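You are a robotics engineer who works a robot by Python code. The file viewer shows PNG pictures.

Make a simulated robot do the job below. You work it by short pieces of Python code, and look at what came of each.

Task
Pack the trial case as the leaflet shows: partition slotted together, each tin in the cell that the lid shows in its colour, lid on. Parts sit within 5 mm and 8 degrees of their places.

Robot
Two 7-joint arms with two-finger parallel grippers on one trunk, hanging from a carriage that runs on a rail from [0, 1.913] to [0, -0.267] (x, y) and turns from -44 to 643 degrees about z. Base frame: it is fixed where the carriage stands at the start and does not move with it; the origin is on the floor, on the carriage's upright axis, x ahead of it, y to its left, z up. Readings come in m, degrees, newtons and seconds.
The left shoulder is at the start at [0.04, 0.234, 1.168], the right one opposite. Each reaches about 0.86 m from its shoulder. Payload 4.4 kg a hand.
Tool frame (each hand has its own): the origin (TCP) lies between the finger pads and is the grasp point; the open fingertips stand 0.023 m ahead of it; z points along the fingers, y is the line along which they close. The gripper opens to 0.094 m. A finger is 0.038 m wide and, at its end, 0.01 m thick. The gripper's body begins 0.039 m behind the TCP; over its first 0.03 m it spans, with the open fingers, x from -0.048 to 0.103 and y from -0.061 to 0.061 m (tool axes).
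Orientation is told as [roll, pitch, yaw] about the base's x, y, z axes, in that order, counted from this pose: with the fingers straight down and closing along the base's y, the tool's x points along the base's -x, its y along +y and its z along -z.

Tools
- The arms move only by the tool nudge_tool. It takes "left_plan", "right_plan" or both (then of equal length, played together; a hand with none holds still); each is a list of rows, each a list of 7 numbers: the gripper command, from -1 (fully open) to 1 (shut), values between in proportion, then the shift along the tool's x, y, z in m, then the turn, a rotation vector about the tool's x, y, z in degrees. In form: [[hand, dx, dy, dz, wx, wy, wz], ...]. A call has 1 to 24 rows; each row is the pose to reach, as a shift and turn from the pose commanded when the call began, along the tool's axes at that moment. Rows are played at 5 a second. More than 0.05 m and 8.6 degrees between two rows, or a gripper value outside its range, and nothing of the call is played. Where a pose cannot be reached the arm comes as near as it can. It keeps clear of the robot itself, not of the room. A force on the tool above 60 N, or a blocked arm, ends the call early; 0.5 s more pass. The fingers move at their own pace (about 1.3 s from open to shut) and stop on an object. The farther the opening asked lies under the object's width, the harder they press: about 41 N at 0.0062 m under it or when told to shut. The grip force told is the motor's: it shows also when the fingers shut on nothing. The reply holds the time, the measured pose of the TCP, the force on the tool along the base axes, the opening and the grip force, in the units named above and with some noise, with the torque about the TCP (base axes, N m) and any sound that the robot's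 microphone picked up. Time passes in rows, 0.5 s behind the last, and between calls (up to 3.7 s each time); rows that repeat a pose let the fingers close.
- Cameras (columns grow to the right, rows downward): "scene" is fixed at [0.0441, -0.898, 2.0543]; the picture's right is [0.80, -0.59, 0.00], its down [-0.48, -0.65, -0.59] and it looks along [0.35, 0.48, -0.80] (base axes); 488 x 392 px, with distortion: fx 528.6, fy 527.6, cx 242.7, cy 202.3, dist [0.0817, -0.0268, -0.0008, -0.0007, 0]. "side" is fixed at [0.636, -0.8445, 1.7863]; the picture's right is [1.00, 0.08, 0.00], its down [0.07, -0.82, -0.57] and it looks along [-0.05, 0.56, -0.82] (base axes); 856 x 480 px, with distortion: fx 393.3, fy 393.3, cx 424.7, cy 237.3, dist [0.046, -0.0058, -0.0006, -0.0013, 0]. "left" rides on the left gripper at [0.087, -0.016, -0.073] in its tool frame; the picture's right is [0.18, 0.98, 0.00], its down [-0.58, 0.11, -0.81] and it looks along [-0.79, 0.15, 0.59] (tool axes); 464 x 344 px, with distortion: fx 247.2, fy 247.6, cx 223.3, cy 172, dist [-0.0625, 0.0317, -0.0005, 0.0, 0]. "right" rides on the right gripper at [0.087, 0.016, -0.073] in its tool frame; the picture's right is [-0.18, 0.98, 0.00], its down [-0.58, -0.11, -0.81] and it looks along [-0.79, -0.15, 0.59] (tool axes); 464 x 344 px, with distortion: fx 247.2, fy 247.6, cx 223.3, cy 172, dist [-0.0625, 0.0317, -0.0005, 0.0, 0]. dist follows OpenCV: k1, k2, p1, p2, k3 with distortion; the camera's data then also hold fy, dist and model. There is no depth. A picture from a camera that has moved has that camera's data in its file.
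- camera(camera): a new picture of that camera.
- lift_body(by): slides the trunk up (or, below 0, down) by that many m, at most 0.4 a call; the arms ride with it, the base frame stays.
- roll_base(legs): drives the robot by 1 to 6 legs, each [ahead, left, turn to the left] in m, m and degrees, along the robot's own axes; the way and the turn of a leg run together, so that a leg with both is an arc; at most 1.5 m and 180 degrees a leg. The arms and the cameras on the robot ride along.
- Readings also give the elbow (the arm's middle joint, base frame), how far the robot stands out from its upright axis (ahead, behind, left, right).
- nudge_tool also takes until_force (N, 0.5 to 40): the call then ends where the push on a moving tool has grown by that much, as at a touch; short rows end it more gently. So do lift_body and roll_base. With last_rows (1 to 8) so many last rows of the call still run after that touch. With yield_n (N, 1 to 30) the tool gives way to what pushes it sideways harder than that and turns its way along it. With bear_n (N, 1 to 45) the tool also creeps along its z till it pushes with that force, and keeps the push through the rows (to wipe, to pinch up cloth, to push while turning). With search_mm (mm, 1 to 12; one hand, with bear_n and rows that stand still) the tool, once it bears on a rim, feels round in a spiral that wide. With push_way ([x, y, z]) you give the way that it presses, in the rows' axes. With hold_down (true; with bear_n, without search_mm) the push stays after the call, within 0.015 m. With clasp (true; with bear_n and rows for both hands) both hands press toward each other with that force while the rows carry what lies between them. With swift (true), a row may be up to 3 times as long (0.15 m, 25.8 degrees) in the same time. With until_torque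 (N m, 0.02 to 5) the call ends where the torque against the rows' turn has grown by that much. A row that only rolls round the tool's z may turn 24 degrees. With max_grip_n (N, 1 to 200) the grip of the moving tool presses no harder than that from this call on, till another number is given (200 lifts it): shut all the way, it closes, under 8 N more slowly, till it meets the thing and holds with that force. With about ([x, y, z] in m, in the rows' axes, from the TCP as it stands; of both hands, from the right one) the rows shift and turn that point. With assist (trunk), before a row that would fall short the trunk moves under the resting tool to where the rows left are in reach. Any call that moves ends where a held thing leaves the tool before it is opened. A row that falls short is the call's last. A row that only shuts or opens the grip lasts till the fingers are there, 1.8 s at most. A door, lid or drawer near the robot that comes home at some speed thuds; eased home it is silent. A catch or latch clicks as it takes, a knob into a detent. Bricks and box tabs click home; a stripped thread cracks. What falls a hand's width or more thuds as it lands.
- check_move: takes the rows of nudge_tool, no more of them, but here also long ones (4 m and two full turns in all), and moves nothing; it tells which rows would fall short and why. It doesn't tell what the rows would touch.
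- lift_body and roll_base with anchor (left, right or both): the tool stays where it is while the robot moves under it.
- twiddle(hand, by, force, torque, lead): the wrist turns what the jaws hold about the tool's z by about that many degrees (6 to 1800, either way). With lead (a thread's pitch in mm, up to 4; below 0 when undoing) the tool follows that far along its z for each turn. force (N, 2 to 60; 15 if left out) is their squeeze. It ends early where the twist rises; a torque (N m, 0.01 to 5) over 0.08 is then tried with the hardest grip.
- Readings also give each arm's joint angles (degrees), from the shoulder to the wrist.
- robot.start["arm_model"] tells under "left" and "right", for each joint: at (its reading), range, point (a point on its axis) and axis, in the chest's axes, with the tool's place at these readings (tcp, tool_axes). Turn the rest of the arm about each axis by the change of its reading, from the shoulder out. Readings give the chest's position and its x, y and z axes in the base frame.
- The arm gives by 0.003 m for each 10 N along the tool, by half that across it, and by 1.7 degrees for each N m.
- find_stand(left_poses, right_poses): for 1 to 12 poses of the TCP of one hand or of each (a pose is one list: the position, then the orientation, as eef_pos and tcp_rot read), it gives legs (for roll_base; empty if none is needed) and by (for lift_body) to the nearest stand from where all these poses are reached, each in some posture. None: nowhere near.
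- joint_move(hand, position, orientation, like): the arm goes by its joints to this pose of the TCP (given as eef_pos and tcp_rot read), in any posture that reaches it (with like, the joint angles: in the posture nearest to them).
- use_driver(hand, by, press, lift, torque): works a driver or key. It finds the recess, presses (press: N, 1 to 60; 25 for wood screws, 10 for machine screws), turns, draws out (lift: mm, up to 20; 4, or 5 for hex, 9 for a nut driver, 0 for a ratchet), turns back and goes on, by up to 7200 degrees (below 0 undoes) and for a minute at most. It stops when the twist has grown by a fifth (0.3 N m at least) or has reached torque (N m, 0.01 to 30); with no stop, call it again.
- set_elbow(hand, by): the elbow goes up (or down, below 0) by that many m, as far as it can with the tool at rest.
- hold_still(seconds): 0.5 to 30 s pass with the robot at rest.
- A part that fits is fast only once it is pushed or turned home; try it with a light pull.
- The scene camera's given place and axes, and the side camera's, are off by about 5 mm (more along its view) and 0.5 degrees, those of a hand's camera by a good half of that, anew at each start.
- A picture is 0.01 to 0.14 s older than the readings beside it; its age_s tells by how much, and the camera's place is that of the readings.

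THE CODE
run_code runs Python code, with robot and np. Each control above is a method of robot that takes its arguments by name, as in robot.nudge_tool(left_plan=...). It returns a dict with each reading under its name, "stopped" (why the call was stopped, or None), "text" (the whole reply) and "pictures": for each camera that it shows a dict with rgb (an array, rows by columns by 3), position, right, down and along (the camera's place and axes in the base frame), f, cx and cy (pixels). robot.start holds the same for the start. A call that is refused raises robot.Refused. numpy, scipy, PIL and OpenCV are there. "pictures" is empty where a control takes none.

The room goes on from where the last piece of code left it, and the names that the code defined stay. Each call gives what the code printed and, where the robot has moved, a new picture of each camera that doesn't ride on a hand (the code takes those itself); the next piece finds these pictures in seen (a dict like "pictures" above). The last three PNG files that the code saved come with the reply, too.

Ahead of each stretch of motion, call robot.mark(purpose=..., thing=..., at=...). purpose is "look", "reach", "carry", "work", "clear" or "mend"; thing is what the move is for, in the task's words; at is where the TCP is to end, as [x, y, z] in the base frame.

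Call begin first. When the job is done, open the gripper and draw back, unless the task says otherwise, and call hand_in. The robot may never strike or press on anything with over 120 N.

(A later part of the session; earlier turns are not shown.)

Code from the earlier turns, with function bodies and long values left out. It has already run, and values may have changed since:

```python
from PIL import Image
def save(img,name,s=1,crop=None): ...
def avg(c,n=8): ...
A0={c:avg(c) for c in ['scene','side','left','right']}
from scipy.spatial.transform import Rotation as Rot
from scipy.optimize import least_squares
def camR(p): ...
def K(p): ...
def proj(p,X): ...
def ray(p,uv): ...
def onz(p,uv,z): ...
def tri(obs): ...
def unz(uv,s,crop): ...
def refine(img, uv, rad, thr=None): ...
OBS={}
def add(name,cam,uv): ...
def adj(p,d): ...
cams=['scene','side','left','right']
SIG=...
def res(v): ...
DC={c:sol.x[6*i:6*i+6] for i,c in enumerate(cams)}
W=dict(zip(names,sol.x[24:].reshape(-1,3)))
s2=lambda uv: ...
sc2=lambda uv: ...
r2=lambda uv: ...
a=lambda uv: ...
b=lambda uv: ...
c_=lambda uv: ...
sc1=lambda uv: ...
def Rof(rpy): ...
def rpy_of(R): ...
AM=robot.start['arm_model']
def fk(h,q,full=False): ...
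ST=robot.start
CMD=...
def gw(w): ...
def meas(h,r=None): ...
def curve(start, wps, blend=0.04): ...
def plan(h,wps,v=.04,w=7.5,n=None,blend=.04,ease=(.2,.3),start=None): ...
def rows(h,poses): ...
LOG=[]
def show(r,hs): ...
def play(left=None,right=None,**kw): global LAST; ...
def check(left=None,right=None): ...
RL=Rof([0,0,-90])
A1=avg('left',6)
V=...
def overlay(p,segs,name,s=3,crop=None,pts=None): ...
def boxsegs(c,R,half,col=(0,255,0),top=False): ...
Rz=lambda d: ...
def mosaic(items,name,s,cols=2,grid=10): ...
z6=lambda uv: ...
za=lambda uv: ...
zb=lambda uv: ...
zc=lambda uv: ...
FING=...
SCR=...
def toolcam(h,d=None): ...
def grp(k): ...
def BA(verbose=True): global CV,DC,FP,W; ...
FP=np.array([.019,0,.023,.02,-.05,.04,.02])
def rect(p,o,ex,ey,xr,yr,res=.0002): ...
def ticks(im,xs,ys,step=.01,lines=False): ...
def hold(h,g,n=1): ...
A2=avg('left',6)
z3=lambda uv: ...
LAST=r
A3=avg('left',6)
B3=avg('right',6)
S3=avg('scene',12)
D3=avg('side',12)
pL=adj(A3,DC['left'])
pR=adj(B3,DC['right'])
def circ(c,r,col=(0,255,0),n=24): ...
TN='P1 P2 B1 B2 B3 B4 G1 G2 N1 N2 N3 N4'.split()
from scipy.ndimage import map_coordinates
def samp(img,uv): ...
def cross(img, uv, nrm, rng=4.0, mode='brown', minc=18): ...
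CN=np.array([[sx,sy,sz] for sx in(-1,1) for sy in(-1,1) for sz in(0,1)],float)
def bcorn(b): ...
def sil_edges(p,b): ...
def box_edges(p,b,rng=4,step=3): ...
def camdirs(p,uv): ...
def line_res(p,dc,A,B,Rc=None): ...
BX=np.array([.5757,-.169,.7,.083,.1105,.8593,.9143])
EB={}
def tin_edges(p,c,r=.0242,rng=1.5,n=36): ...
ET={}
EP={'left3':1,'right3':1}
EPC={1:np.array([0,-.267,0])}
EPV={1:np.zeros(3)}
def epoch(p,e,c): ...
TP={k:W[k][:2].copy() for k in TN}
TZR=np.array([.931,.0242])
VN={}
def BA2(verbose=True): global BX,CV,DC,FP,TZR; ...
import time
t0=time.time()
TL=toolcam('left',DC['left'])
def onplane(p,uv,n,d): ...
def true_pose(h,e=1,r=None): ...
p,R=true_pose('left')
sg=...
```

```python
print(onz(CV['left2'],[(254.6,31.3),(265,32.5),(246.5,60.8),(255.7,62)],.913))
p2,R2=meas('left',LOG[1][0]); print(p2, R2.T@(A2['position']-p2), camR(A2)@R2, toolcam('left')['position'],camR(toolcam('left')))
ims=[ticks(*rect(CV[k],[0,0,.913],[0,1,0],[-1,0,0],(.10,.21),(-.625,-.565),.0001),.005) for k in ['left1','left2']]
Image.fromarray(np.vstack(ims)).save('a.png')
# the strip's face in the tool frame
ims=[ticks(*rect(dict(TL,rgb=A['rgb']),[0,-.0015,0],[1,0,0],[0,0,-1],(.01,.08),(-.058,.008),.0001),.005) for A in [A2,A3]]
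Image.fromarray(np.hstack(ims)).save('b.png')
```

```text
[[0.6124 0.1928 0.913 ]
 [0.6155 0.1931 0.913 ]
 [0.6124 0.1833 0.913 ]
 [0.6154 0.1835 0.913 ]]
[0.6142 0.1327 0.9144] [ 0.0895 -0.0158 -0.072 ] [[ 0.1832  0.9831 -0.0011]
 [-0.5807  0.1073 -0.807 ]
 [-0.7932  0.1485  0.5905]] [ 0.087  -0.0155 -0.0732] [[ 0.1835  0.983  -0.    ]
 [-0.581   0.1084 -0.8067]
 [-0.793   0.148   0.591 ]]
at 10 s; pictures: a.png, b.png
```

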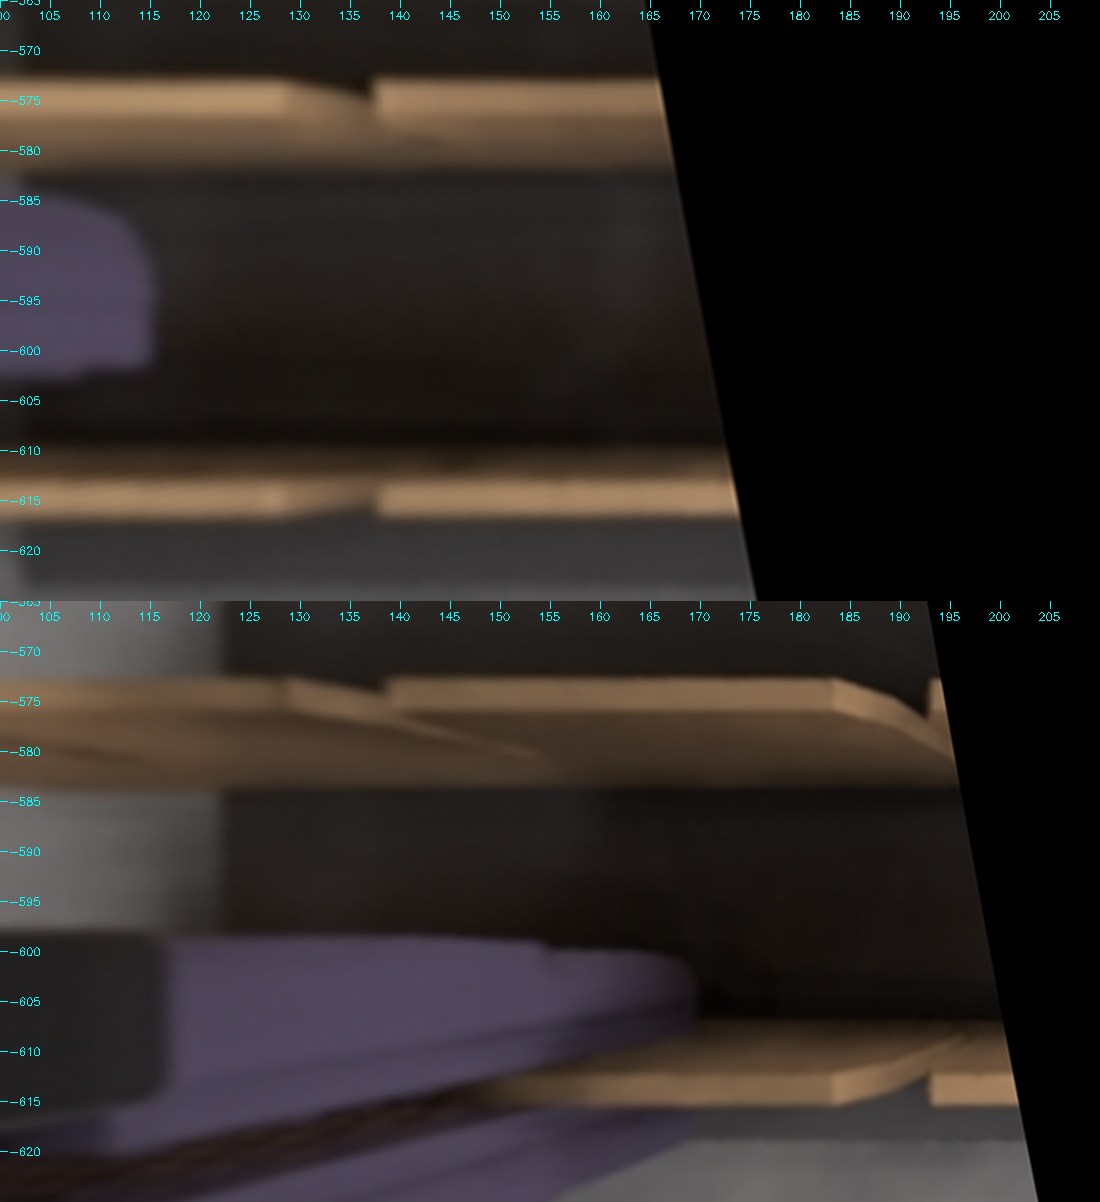

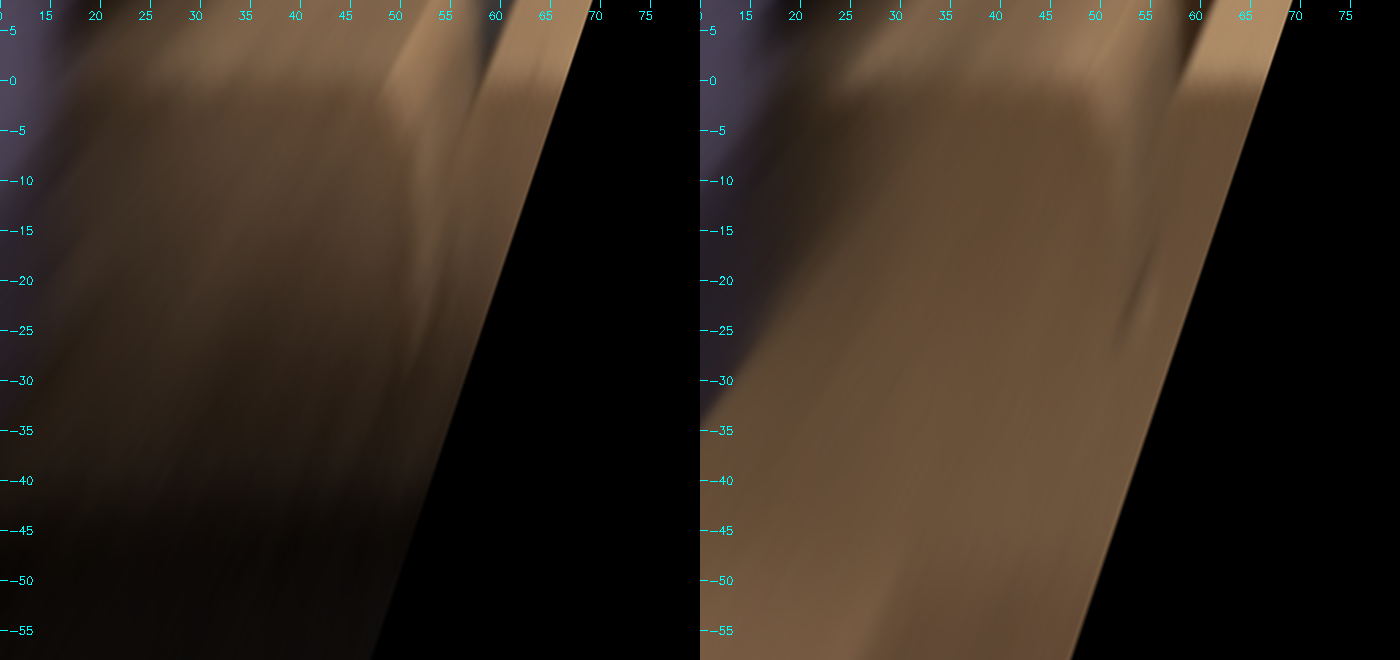

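```python
def tcp_from_cam(h,p):
    T=toolcam(h); R=camR(p).T@camR(T); return p['position']-R@T['position'],R
for nm,h,p,r_ in [('A0','left',A0['left'],ST),('A1','left',A1,LOG[0][0]),('A2','left',A2,LOG[1][0]),('A3','left',A3,LAST),('R0','right',A0['right'],ST),('B3','right',B3,LAST)]:
    q,R=tcp_from_cam(h,p); f,Rf=fk(h,r_[h+'_joint angles'])
    Rc=np.array(r_['chest axes']).T
    print(nm,'cam',q,rpy_of(R),'read',r_[h+'_eef_pos'],r_[h+'_tcp_rot'],'fk',Rc@f+r_['chest position'],rpy_of(Rc@Rf))
for i in range(3):
    p=robot.camera(camera='left')['pictures']['left']; print(tcp_from_cam('left',p)[0],p['age_s'])
pl=plan('left',[(CMD['left'][0]+[0,0,.001],RL,1.)]); r=robot.check_move(left_plan=rows('left',pl)); print(r.keys(),r['text'])
```

```text
A0 cam [ 0.5964 -0.0109  1.1984] [-0.1398  0.0844  0.1245] read [0.596, -0.0107, 1.1988] [-0.1, 0.0, 0.2] fk [ 0.5966 -0.0103  1.2001] [-0.0378  0.0214  0.1419]
A1 cam [0.6157 0.1307 0.9848] [ -0.1016  -0.1287 -89.8822] read [0.6169, 0.1297, 0.9854] [-0.1, -0.1, -90.0] fk [0.6169 0.1301 0.9849] [ -0.0479  -0.1073 -90.0354]
A2 cam [0.614  0.1352 0.9133] [ -0.1302  -0.019  -89.9168] read [0.6142, 0.1327, 0.9144] [-0.2, 0.0, -89.9] fk [0.6152 0.1332 0.9131] [ -0.1311  -0.0766 -89.9418]
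A3 cam [ 0.6024 -0.1268  0.9993] [ -0.2004  -0.0496 -89.8063] read [0.6024, -0.1282, 0.998] [-0.2, -0.2, -89.8] fk [ 0.6009 -0.1309  0.9984] [ -0.1017  -0.0852 -89.8585]
R0 cam [ 0.3516 -0.3801  1.2029] [ 0.04   -0.013  -0.2252] read [0.3521, -0.3799, 1.2025] [-0.1, 0.1, 0.0] fk [ 0.3524 -0.3791  1.2029] [ 0.0277  0.0324 -0.0604]
B3 cam [ 0.3525 -0.6436  1.2029] [ 0.1683  0.1254 -0.0019] read [0.3545, -0.6425, 1.2023] [-0.1, 0.1, 0.0] fk [ 0.3513 -0.6434  1.2026] [-0.0032  0.0829  0.0763]
[ 0.6024 -0.1268  0.9993] 0.094
[ 0.6024 -0.1268  0.9993] 0.094
[ 0.6024 -0.1268  0.9993] 0.094
dict_keys(['stopped', 'text', 'every row is in reach', 'pictures']) every row is in reach
at 10 s; pictures: scene, side
```

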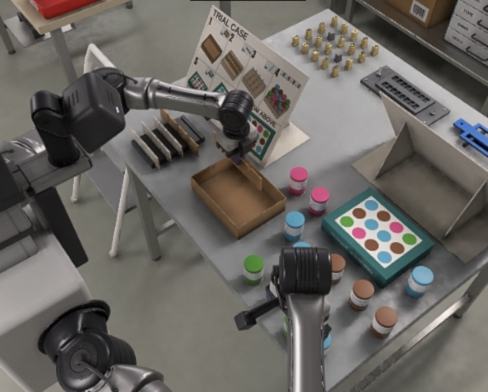

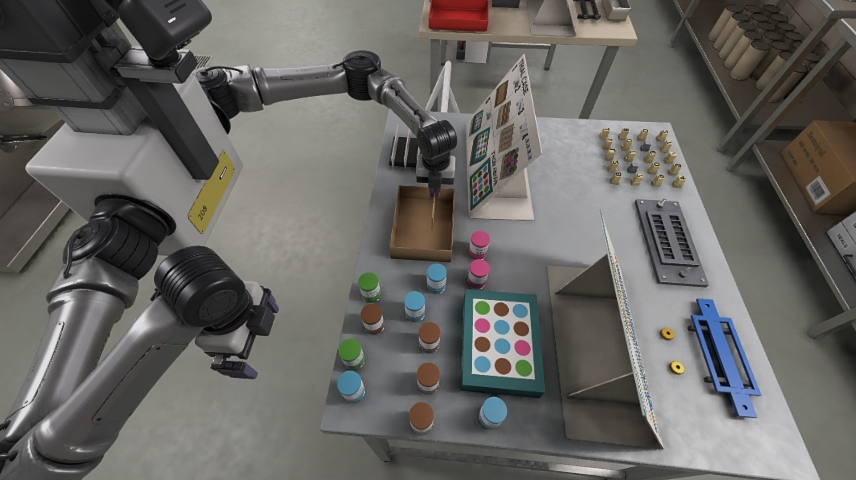

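```python
def atpose(h,p,pos,R):
    T=toolcam(h); q=dict(p); q['position']=np.array(pos)+R@T['position']; M=camR(T)@R.T; q['right'],q['down'],q['along']=M; return q
init={h:(np.array(AM[h]['tcp'])+[0,0,1.168],Rot.from_matrix(np.array(AM[h]['tool_axes']).T).as_matrix()) for h in CMD}
for i,(r_,cm) in enumerate(LOG):
    f,Rf=fk('left',r_['left_joint angles']); print(i,'fk',f,rpy_of(Rf),'cmd',cm['left'][0],r_['chest position'],r_['trunk travel left (down, up)'],r_['robot x, y, heading'])
for h in CMD:
    f,Rf=fk(h,LAST[h+'_joint angles']); print(h,f,rpy_of(Rf))
V['left']=(atpose('left',A0['left'],*init['left']),'left'); V['right']=(atpose('right',A0['right'],*init['right']),'right')
V['left1']=(atpose('left',A1,*LOG[0][1]['left']),'left'); V['left2']=(atpose('left',A2,*LOG[1][1]['left']),'left')
SH=np.array([0,-.2635,0])
V['left3']=(atpose('left',A3,CMD['left'][0]+SH,CMD['left'][1]),'left'); V['right3']=(atpose('right',B3,CMD['right'][0]+SH,CMD['right'][1]),'right')
add('sL1a','left1',z6((953,76)));add('sL1a','left2',(137.6,139.7));add('sL1b','left1',z6((957,150)));add('sL1b','left2',(139.5,154.5))
VN.clear(); EPV[1]=np.zeros(3); BA2(False)
print(W['sL2s2'],W['sL2s1'],W['sL2'],W['sL1a'],W['sL1b'])
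TL=toolcam('left',DC['left'])
print(onplane(TL,[(254.6,31.3),(265,32.5),(246.5,60.8),(255.7,62)],[0,0,1],.9145-W['sL2'][2])*1000)
```

```text
0 fk [ 0.617   0.1296 -0.1833] [ -0.0479  -0.1073 -90.0354] cmd [0.6167 0.13   0.985 ] [-0.0001, 0.0005, 1.1682] [-0.625, 0.145] [0.0019, -0.0007, -0.1]
1 fk [ 0.6147  0.1327 -0.2566] [ -0.1311  -0.0766 -89.9418] cmd [0.6145 0.1325 0.9145] [0.0005, 0.0005, 1.1697] [-0.625, 0.145] [0.0019, -0.0007, -0.1]
2 fk [ 0.6026  0.1333 -0.1721] [ -0.1603  -0.0039 -89.8332] cmd [0.603  0.1325 1.    ] [0.0004, 0.0005, 1.17] [-0.625, 0.145] [0.0019, -0.0007, -0.1]
left [ 0.6027  0.1331 -0.1721] [ -0.1017  -0.0852 -89.933 ]
right [ 0.3525 -0.379   0.0321] [-0.0032  0.0829  0.0019]
cost 122.90485312969376 1678 FP [ 0.0184  0.0005  0.0239  0.0259 -0.0465  0.0393  0.0216]
scene [ 4.2162 -4.0901 -3.2343] [-0.0314 -0.2336 -0.3237] sd [2.2493 2.1361 2.1532]
side [ 2.0088 -1.5737  2.2728] [-0.1988  0.1111  0.1179] sd [2.2805 1.805  1.7722]
left [-0.6404  0.0524 -3.4349] [-0.0898  0.0312  0.0189] sd [0.2127 1.0527 0.8995]
right [ 2.6462 -3.5073 -1.8765] [0.0191 0.0382 0.0258] sd [0.2036 1.0495 0.8846]
left [ 0.02  0.22 -1.31] [ 0.01  0.04 -0.05]
right [-0.67  0.04 -0.28] [0.   0.02 0.  ]
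left1 [ 0.06 -0.2   0.18] [-0.01 -0.03  0.05]
left2 [ 0.3  -0.81 -0.01] [-0.02 -0.02  0.01]
left3 [-0.07 -1.54  0.12] [-0.07  0.02  0.05]
right3 [-0.04  0.13  0.03] [ 0.02  0.07 -0.02]
stand 1 [-0.0139  0.7958] 0.021286462571880625
box [ 0.5759 -0.1693  0.5656  0.0829  0.1095  0.8593  0.9159] sd [0.4848 0.5596 1.2461 0.1593 0.2596 1.7324 1.425 ]
tin z,r [0.9339 0.0241]
[0.6156 0.133  0.9128] [0.6155 0.0779 0.9128] [0.6155 0.025  0.9128] [0.5751 0.1373 0.9131] [0.5752 0.1282 0.9125]
[[58.1494 -1.2846  1.7094]
 [58.407   1.8858  1.7094]
 [48.5798 -1.2789  1.7094]
 [48.7453  1.8129  1.7094]]
at 10 s; pictures: none, as the robot has not moved
```

```python
def real_tcp(h,p):
    T=toolcam(h,DC[h]); R=camR(p).T@camR(T); return p['position']-R@T['position'],R
for k in ['left1','left2','left3']: q,R=real_tcp('left',CV[k]); print(k,q,rpy_of(R))
for h in CMD: CMD[h][0]=CMD[h][0]+[0,-.2627,0]
print(CMD['left'][0])
def bxy(u,v,b=None):
    b=BX if b is None else b; return np.array([b[0],b[1],0])+Rz(b[2])@[u,v,0]
RB=Rof([0,0,-90+BX[2]])
Rx=lambda d:Rot.from_euler('x',d,degrees=True).as_matrix()
Ry=lambda d:Rot.from_euler('y',d,degrees=True).as_matrix()
RT=Rx(2)@RB
off=np.array([-.0016,0,.0535])   # bottom middle of the strip in the tool frame
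bot=bxy(.0275,.0022)+[0,0,.9155+.00375+.005]
tgt=bot-RT@off; print(tgt, 'A corner',tgt+RT@(off+[-.1075,0,0]),'B',tgt+RT@(off+[.1075,0,0]))
pl=plan('left',[(tgt+[0,.004,.012],RT,1.),(tgt,RT,1.)],v=.018,blend=.015)
r=play(left=pl)
A4=avg('left',8); S4=avg('scene',12); D4=avg('side',12)
V['left4']=(atpose('left',A4,*CMD['left']),'left'); CV['left4']=adj(V['left4'][0],DC['left'])
print(tcp_from_cam('left',A4)[0])
def strip_segs(p,R,off,L=.1075,col=(255,0,0)): return boxsegs(p+R@(off-[0,0,.026]),R,[L,.0015,.026],col)
def box_segs(b): return boxsegs([b[0],b[1],(b[5]+b[6])/2],Rz(b[2]),[b[3],b[4],(b[6]-b[5])/2])
sg=strip_segs(*CMD['left'],off)+box_segs(BX)
overlay(CV['left4'],box_segs(BX),'l.png',4,(0,0,400,220))
mosaic([(S4,(240,175,295,235)),(D4,(405,215,465,275))],'a.png',12)
overlay(adj(S4,DC['scene']),sg,'b.png',12,(200,135,295,245))
```

```text
left1 [0.6168 0.13   0.9847] [ -0.0175   0.0061 -89.9449]
left2 [0.6147 0.1331 0.9138] [ -0.0029   0.0199 -89.9786]
left3 [ 0.6027 -0.1291  0.9986] [ -0.0617   0.0644 -89.9629]
[ 0.603  -0.1302  1.    ]
[ 0.6033 -0.1671  0.9778] A corner [ 0.6044 -0.2743  0.9205] B [ 0.6023 -0.0594  0.928 ]
left pos [ 0.6026 -0.1662  0.9764] rot [-0.2, 1.8, -89.4] err mm [-0.7  0.9 -1.4] deg [-0.2   0.22  0.04] F [-0.4, -0.2, 0.4] T [-0.01, -0.01, 0.03] w 0.0026 25.0 q [85.0, 22.1, -87.2, 78.7, 84.4, -91.5, -33.0]
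  t 11.4 stopped None chest [-0.0016, -0.2653, 1.1705] [("left joints allow a turn about the tool's z of", [140.0, -200.0])]
[ 0.6018 -0.1654  0.9747]
at 11 s; pictures: scene, side, l.png, a.png, b.png
```

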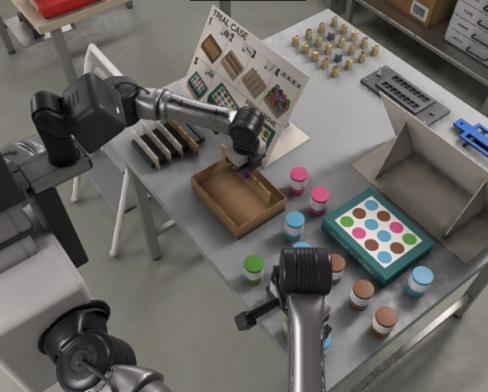

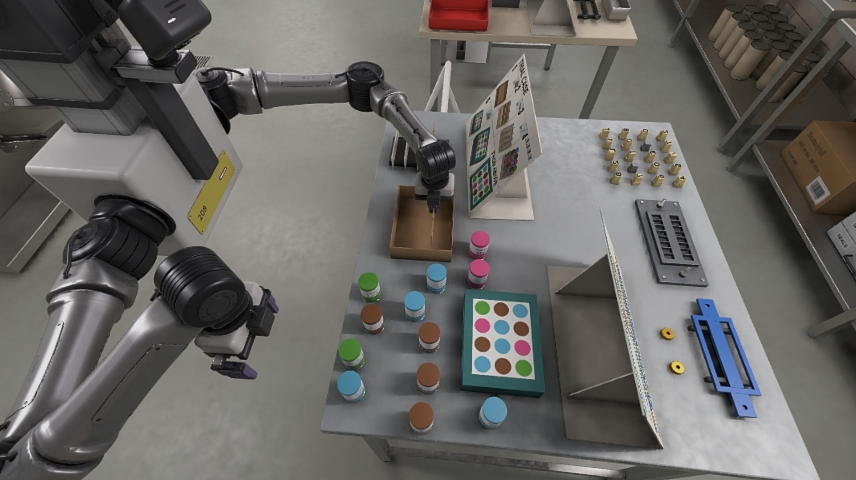

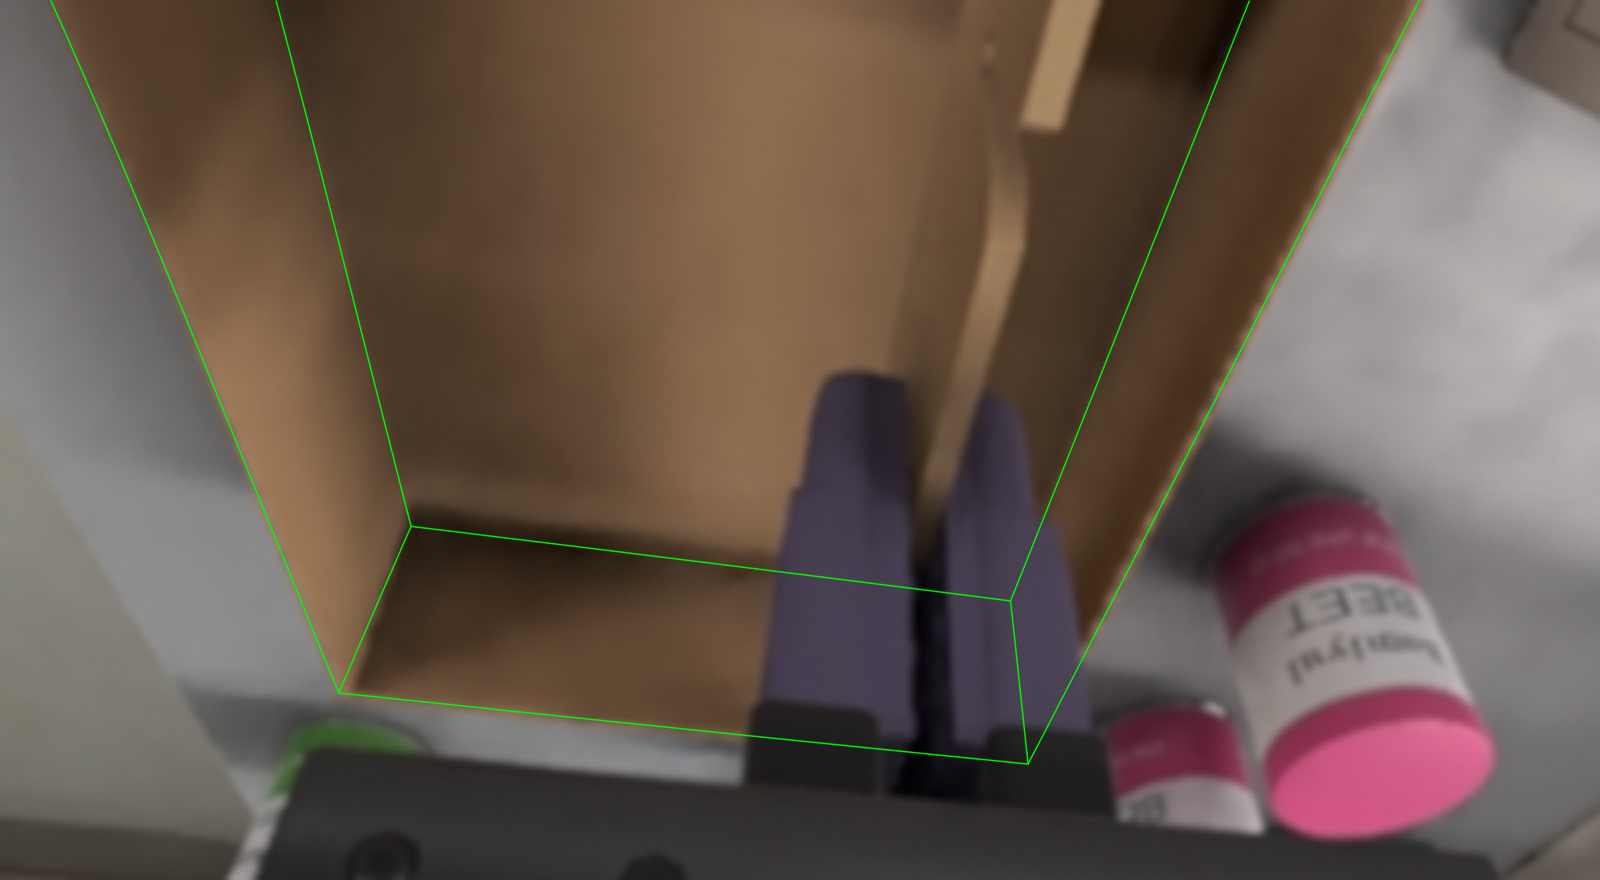

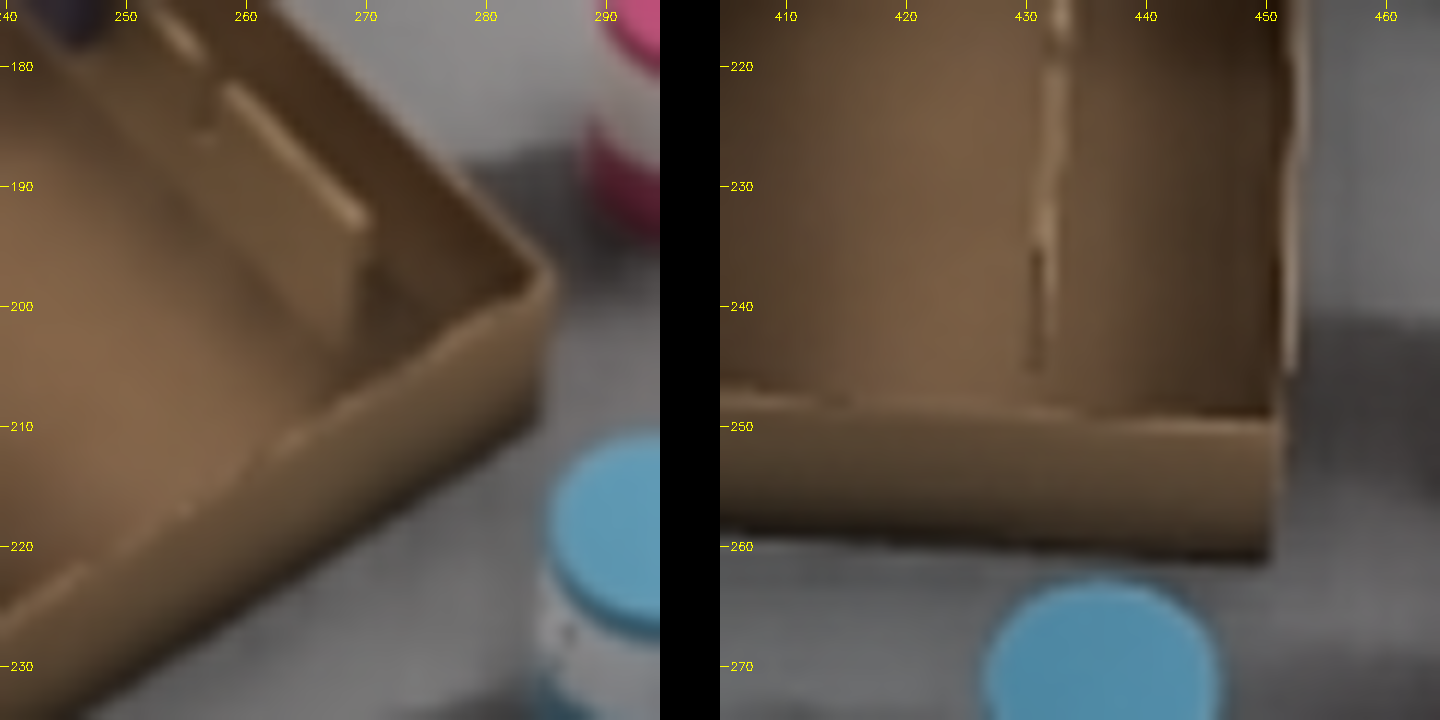

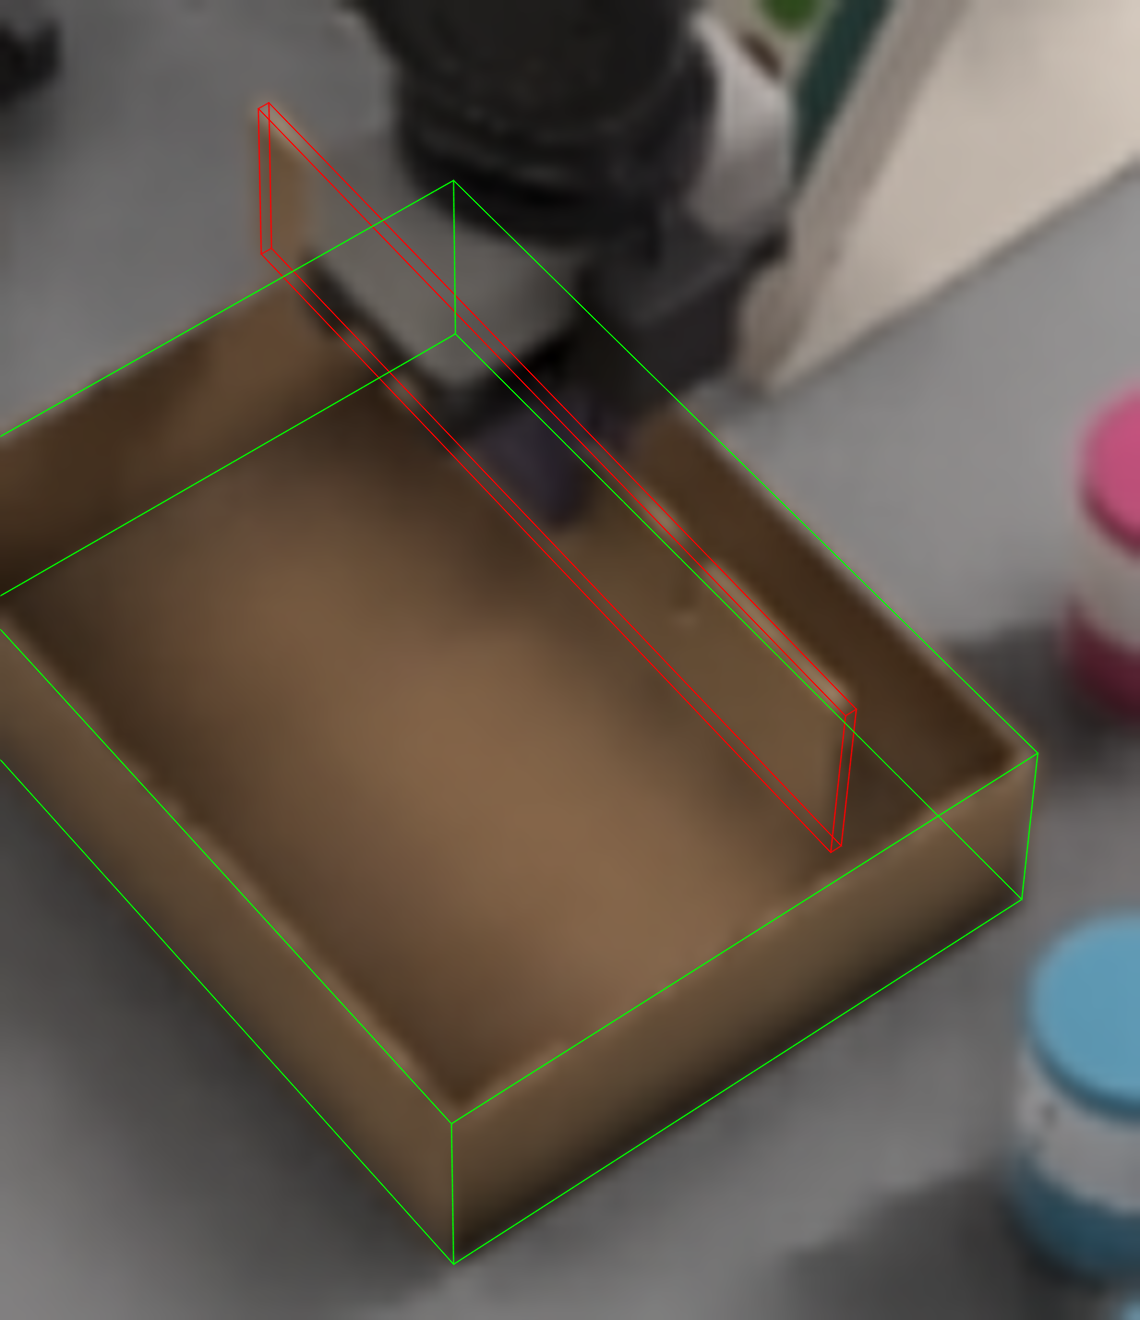

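```python
def fit_hand(h,img,pos,R,b,sig=(.0012,.0012,.0015,.12),rng=4):
    p0=adj(atpose(h,img,pos,R),DC[h]); E=box_edges(p0,b,rng); Ed=[(i,j,camdirs(p0,e)) for i,j,e in E]; Cn=bcorn(b)
    def mk(v): return adj(atpose(h,img,pos+v[:3],Rot.from_rotvec(v[3:]).as_matrix()@R),DC[h])
    def res(v):
        p=mk(v); return np.concatenate([v/np.r_[sig[:3],[np.radians(sig[3])]*3]]+[line_res(p,dc,Cn[i],Cn[j])/(.2*np.sqrt(max(len(dc),6))) for i,j,dc in Ed])
    s=least_squares(res,np.zeros(6),x_scale=.001,loss='soft_l1'); p=mk(s.x)
    print('hand offset mm',s.x[:3]*1000,'deg',np.degrees(s.x[3:]),'sd',np.sqrt(np.diag(np.linalg.inv(s.jac.T@s.jac)))[:3]*1000,[(len(dc),round(np.median(line_res(p,dc,Cn[i],Cn[j])),2)) for i,j,dc in Ed])
    return p,s.x
p4,d4=fit_hand('left',A4,*CMD['left'],BX)
ps=adj(S4,DC['scene']);pd=adj(D4,DC['side'])
print('A top',tri([(ps,np.array([269.9,193.2])),(pd,np.array([431.2,235.]))]),'A bottom',tri([(ps,np.array([268.7,204.5])),(pd,np.array([430.8,245.5]))]))
print('rim inner at side cam',onz(pd,[(430.8,248.9)],BX[6]),'rim mid',onz(pd,[(446,249.9)],BX[6]))
print('model top',CMD['left'][0]+RT@(off+[-.1075,0,-.052]))
```

```text
hand offset mm [-0.3657  0.8871 -0.9811] deg [ 0.0204  0.0131 -0.0192] sd [0.2531 0.6194 0.2273] [(58, np.float64(0.0)), (31, np.float64(-0.03)), (59, np.float64(0.03))]
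A top (array([ 0.6048, -0.2734,  0.9725]), [array([-0. , -0.1]), array([-0. ,  0.1])]) A bottom (array([ 0.6043, -0.2721,  0.9223]), [array([-0.1, -0.1]), array([-0. ,  0.1])])
rim inner at side cam [[ 0.6049 -0.2782  0.9159]] rim mid [[ 0.645  -0.2779  0.9159]]
model top [ 0.6044 -0.2761  0.9725]
at 11 s; pictures: none, as the robot has not moved
```

```python
Ac=off+[-.1075,0,0]
A_=CMD['left'][0]+RT@Ac
def poseA(d,tilt):
    R=Rx(tilt)@RB; return (A_+d-R@Ac,R,1.)
pl=[poseA([.0002,0,-.004],2),poseA([.0004,-.0005,-.0075],2),poseA([.0004,-.0028,-.008],2),poseA([.0004,-.004,-.008],1.7),poseA([.0004,-.004,-.008],.8),poseA([.0004,-.004,-.009],0),poseA([.0004,-.0038,-.013],0)]
p=pl[-1][0]
for z in [.95,.94,.93,.923,.920,.9185,.9175,.9165,.9155,.9145,.9135]: pl.append((np.array([p[0],p[1]+.0002,z]),RB,1.))
print([np.round(x[0],4) for x in pl[:8]])
r=play(left=pl,until_force=3); print(r['text'][:400])
A5=avg('left',4); save(A5,'l.png',3,(0,0,400,220))
```

```text
[array([ 0.6035, -0.1671,  0.9738]), array([ 0.6037, -0.1676,  0.9703]), array([ 0.6037, -0.1699,  0.9698]), array([ 0.6037, -0.1708,  0.9692]), array([ 0.6037, -0.17  ,  0.9675]), array([ 0.6037, -0.1692,  0.965 ]), array([ 0.6037, -0.169 ,  0.961 ]), array([ 0.6037, -0.1688,  0.95  ])]
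left pos [ 0.6043 -0.1678  0.9124] rot [-0.3, 0.0, -89.3] err mm [ 0.6  1.  -1.1] deg [-0.    0.3   0.13] F [-0.6, 0.5, 0.6] T [0.03, 0.04, 0.01] w 0.0026 25.0 q [79.4, 21.6, -88.7, 76.6, 81.2, -85.3, -34.3]
  t 16.3 stopped stopped in row 18 (left hand): the force on the tool changed by as much as was asked; the commanded pose now lies on the row's line, as far along as the tool got chest [0.0001, -0.2649, 1.1725] [("left joints allow a turn about the tool's z of", [130.0, -210.0]), ('stopped in row 18 (left hand)', "the force on the tool changed by as much as was asked; the commanded pose now lies on the row's line, as far along as the tool got")]
time_s: 16.3
left_eef_pos: [0.6043, -0.1678, 0.9124]
left_tcp_rot: [-0.3, 0.0, -89.3]
left_wrist_force: [-0.6, 0.5, 0.6]
left_torque: [0.03, 0.04, 0.01]
left_grip_width: 0.0026
left_grasp_force: 25.0
left_joint angles: [79.4, 21.6, -88.7, 76.6, 81.2, -85.3, -34.3]
left_elbow: [0.3931, 0.0785, 1.1028]
right_eef_pos: [0.3545, -0.643, 1.2023]
right_tcp_rot: [-0.1, 0.1, 0.0]
right_wrist_force: [-0.1,
at 16 s; pictures: scene, side, l.png
```

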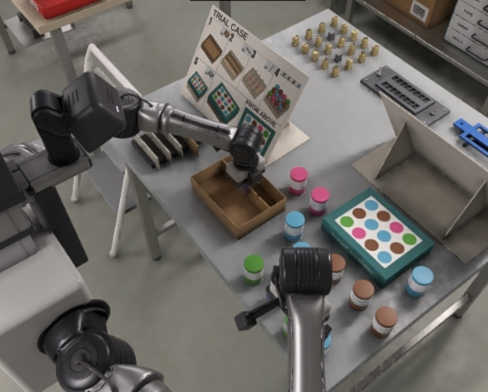

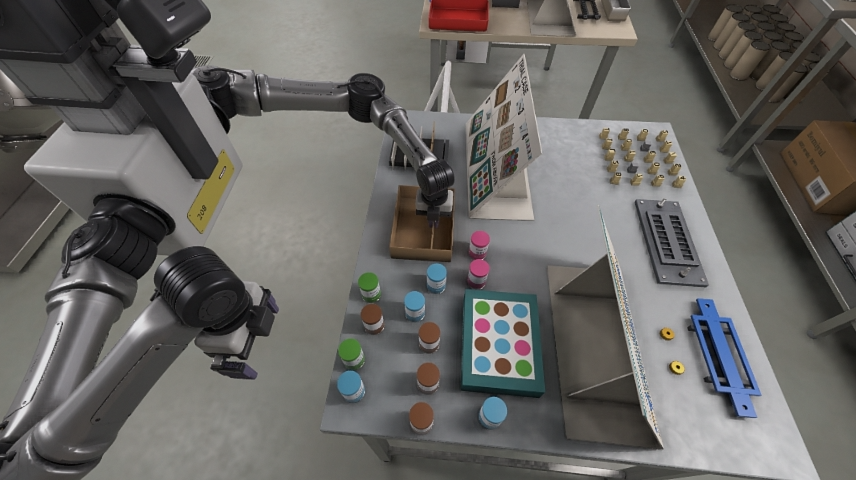

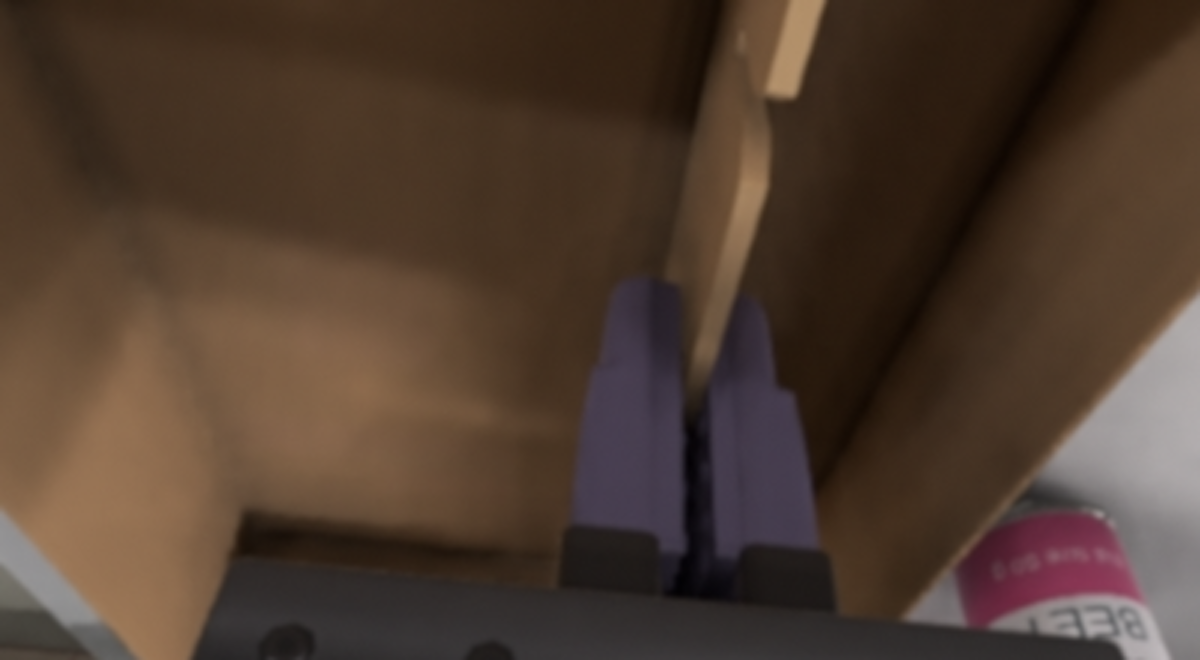

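```python
CMD['left'][0]=np.array([0.6034,-0.1679,0.9127])
P1place=CMD['left'][0].copy()
robot.mark(purpose='clear',thing='first long partition strip',at=(P1place+[0,0,.05]).tolist())
pl=hold('left',gw(.018),1)
pl+=plan('left',[(P1place+[0,0,.045],RB,gw(.018))],v=.02,ease=(.5,.05),start=(P1place,RB,gw(.018)))
r=play(left=pl)
A6=avg('left',6); save(A6,'l.png',3,(0,0,464,230))
```

```text
left pos [ 0.6031 -0.1674  0.9578] rot [-0.2, 0.0, -89.3] err mm [-0.3  0.5  0.1] deg [-0.    0.2   0.13] F [0.5, 0.4, 1.0] T [-0.02, 0.02, -0.02] w 0.0178 0.0 q [82.5, 22.3, -86.6, 78.4, 83.3, -89.3, -33.5]
  t 18.0 stopped None chest [0.0001, -0.2649, 1.1725] [("left joints allow a turn about the tool's z of", [130.0, -210.0])]
at 18 s; pictures: scene, side, l.png
```

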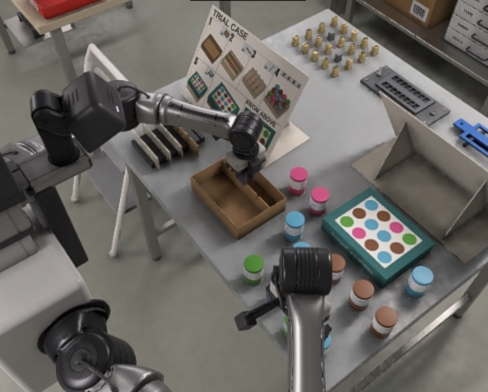

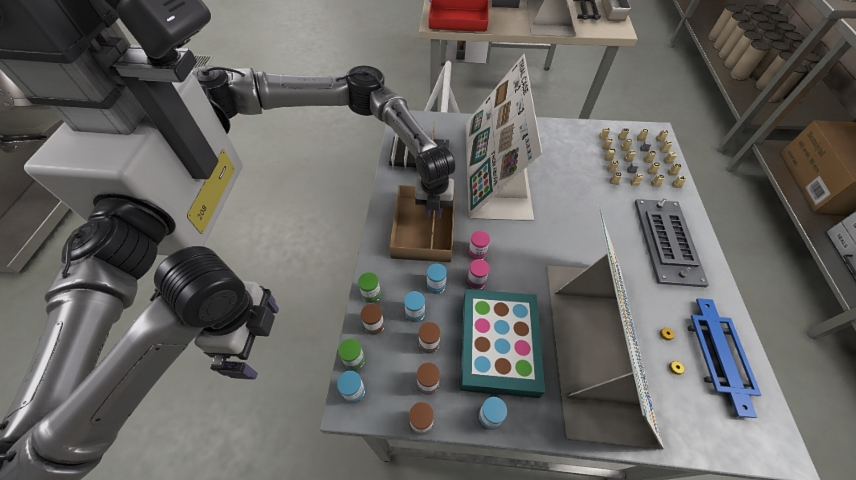

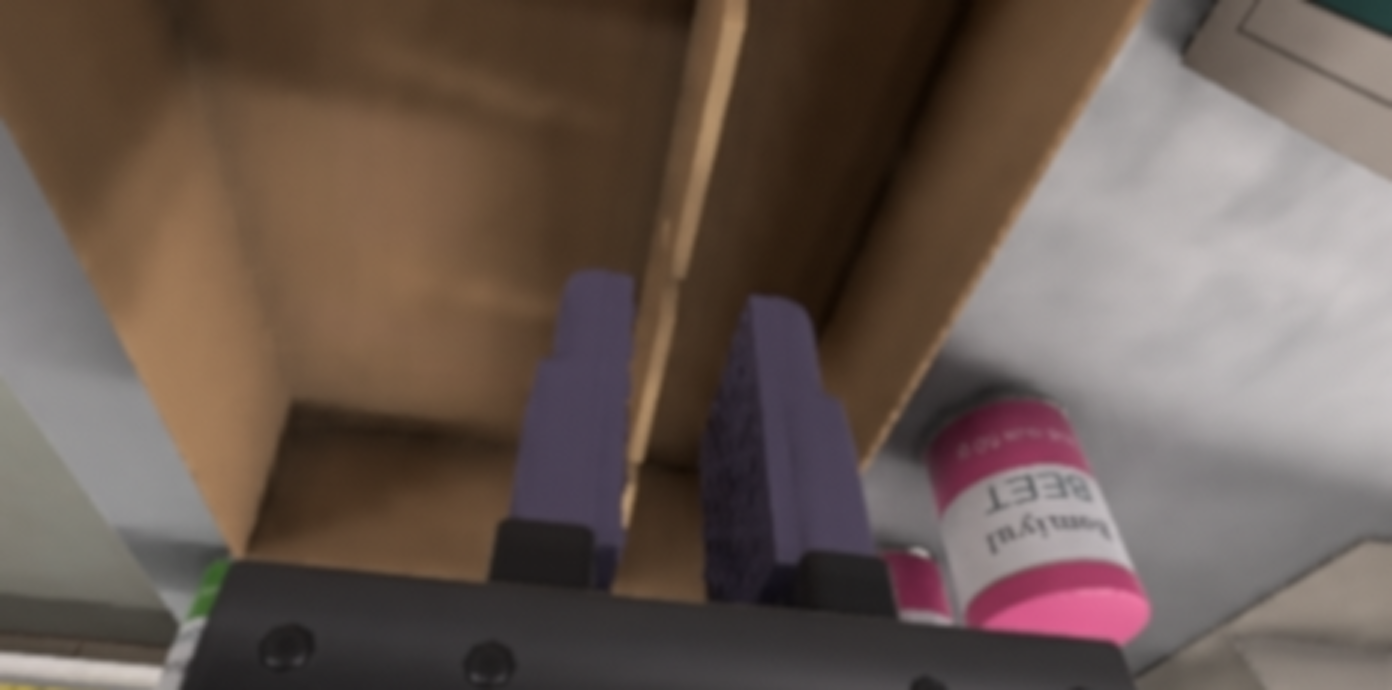

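```python
def fit_box(views,b0,free=(0,1,2)):
    Ed=[]
    for p in views: Ed+=[(p,i,j,camdirs(p,e)) for i,j,e in box_edges(p,b0)]
    def mk(v): b=b0.copy(); b[0]+=v[0];b[1]+=v[1];b[2]+=v[2]*100; return b
    def res(v):
        Cn=bcorn(mk(v)); return np.concatenate([line_res(p,dc,Cn[i],Cn[j])/(.15*np.sqrt(max(len(dc),6))) for p,i,j,dc in Ed])
    s=least_squares(res,np.zeros(3),x_scale=.001,loss='soft_l1'); return mk(s.x)
def fixed(n=8): return [adj(avg(c,n),DC[c]) for c in('scene','side')]
REF=fit_box([adj(S3,DC['scene']),adj(D3,DC['side'])],BX); print(REF)
def box_shift(n=8):
    global FX
    FX=fixed(n); d=fit_box(FX,BX)[:3]-REF[:3]; print('box shift mm',np.round(d[:2]*1000,2),'deg',round(d[2],2)); return d
box_shift()
p6,d6=fit_hand('left',A6,*CMD['left'],BX)
def inbox(X,b=None):
    b=BX if b is None else b; return (np.atleast_2d(X)-[b[0],b[1],0])@Rz(b[2])
def boxview(p,z,ur=(-.095,.095),vr=(-.12,.12),res=.0002,b=None):
    b=BX if b is None else b; R=Rz(b[2]); return ticks(*rect(p,[b[0],b[1],z],R[:,0],R[:,1],ur,vr,res))
Image.fromarray(boxview(p6,.912,vr=(-.12,.06))).save('a.png')
G=np.array([0.5748,0.1345,0.9135])
robot.mark(purpose='reach',thing='second long partition strip',at=G.tolist())
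pl=plan('left',[([.590,-.05,.975],RL,gw(.018)),(G+[0,0,.062],RL,gw(.018)),(G,RL,gw(.018))],v=.04,blend=[.05,.035],ease=(.15,.45))
r=play(left=pl)
A7=avg('left',6); p7=adj(atpose('left',A7,*CMD['left']),DC['left'])
Image.fromarray(ticks(*rect(p7,[0,0,.9128],[0,1,0],[-1,0,0],(.10,.21),(-.60,-.52),.0001),.005)).save('b.png')
```

```text
[ 0.5761 -0.1686  0.4922  0.0829  0.1095  0.8593  0.9159]
box shift mm [0.07 0.52] deg 0.05
hand offset mm [-0.5147 -0.2978 -0.0395] deg [ 0.0139 -0.007  -0.0367] sd [0.2283 0.6056 0.2001] [(48, np.float64(-0.0)), (35, np.float64(-0.02)), (59, np.float64(0.05))]
left pos [0.5753 0.1356 0.9136] rot [-0.2, -0.1, -89.9] err mm [0.5 1.1 0.1] deg [-0.1  0.2  0.1] F [-0.1, -0.9, 0.5] T [0.02, -0.01, 0.0] w 0.0178 0.1 q [76.9, 54.6, -85.9, 82.5, 83.4, -82.8, -61.9]
  t 20.8 stopped None chest [-0.0, -0.264, 1.1739] [("left joints allow a turn about the tool's z of", [110.0, -230.0])]
at 21 s; pictures: scene, side, a.png, b.png
```

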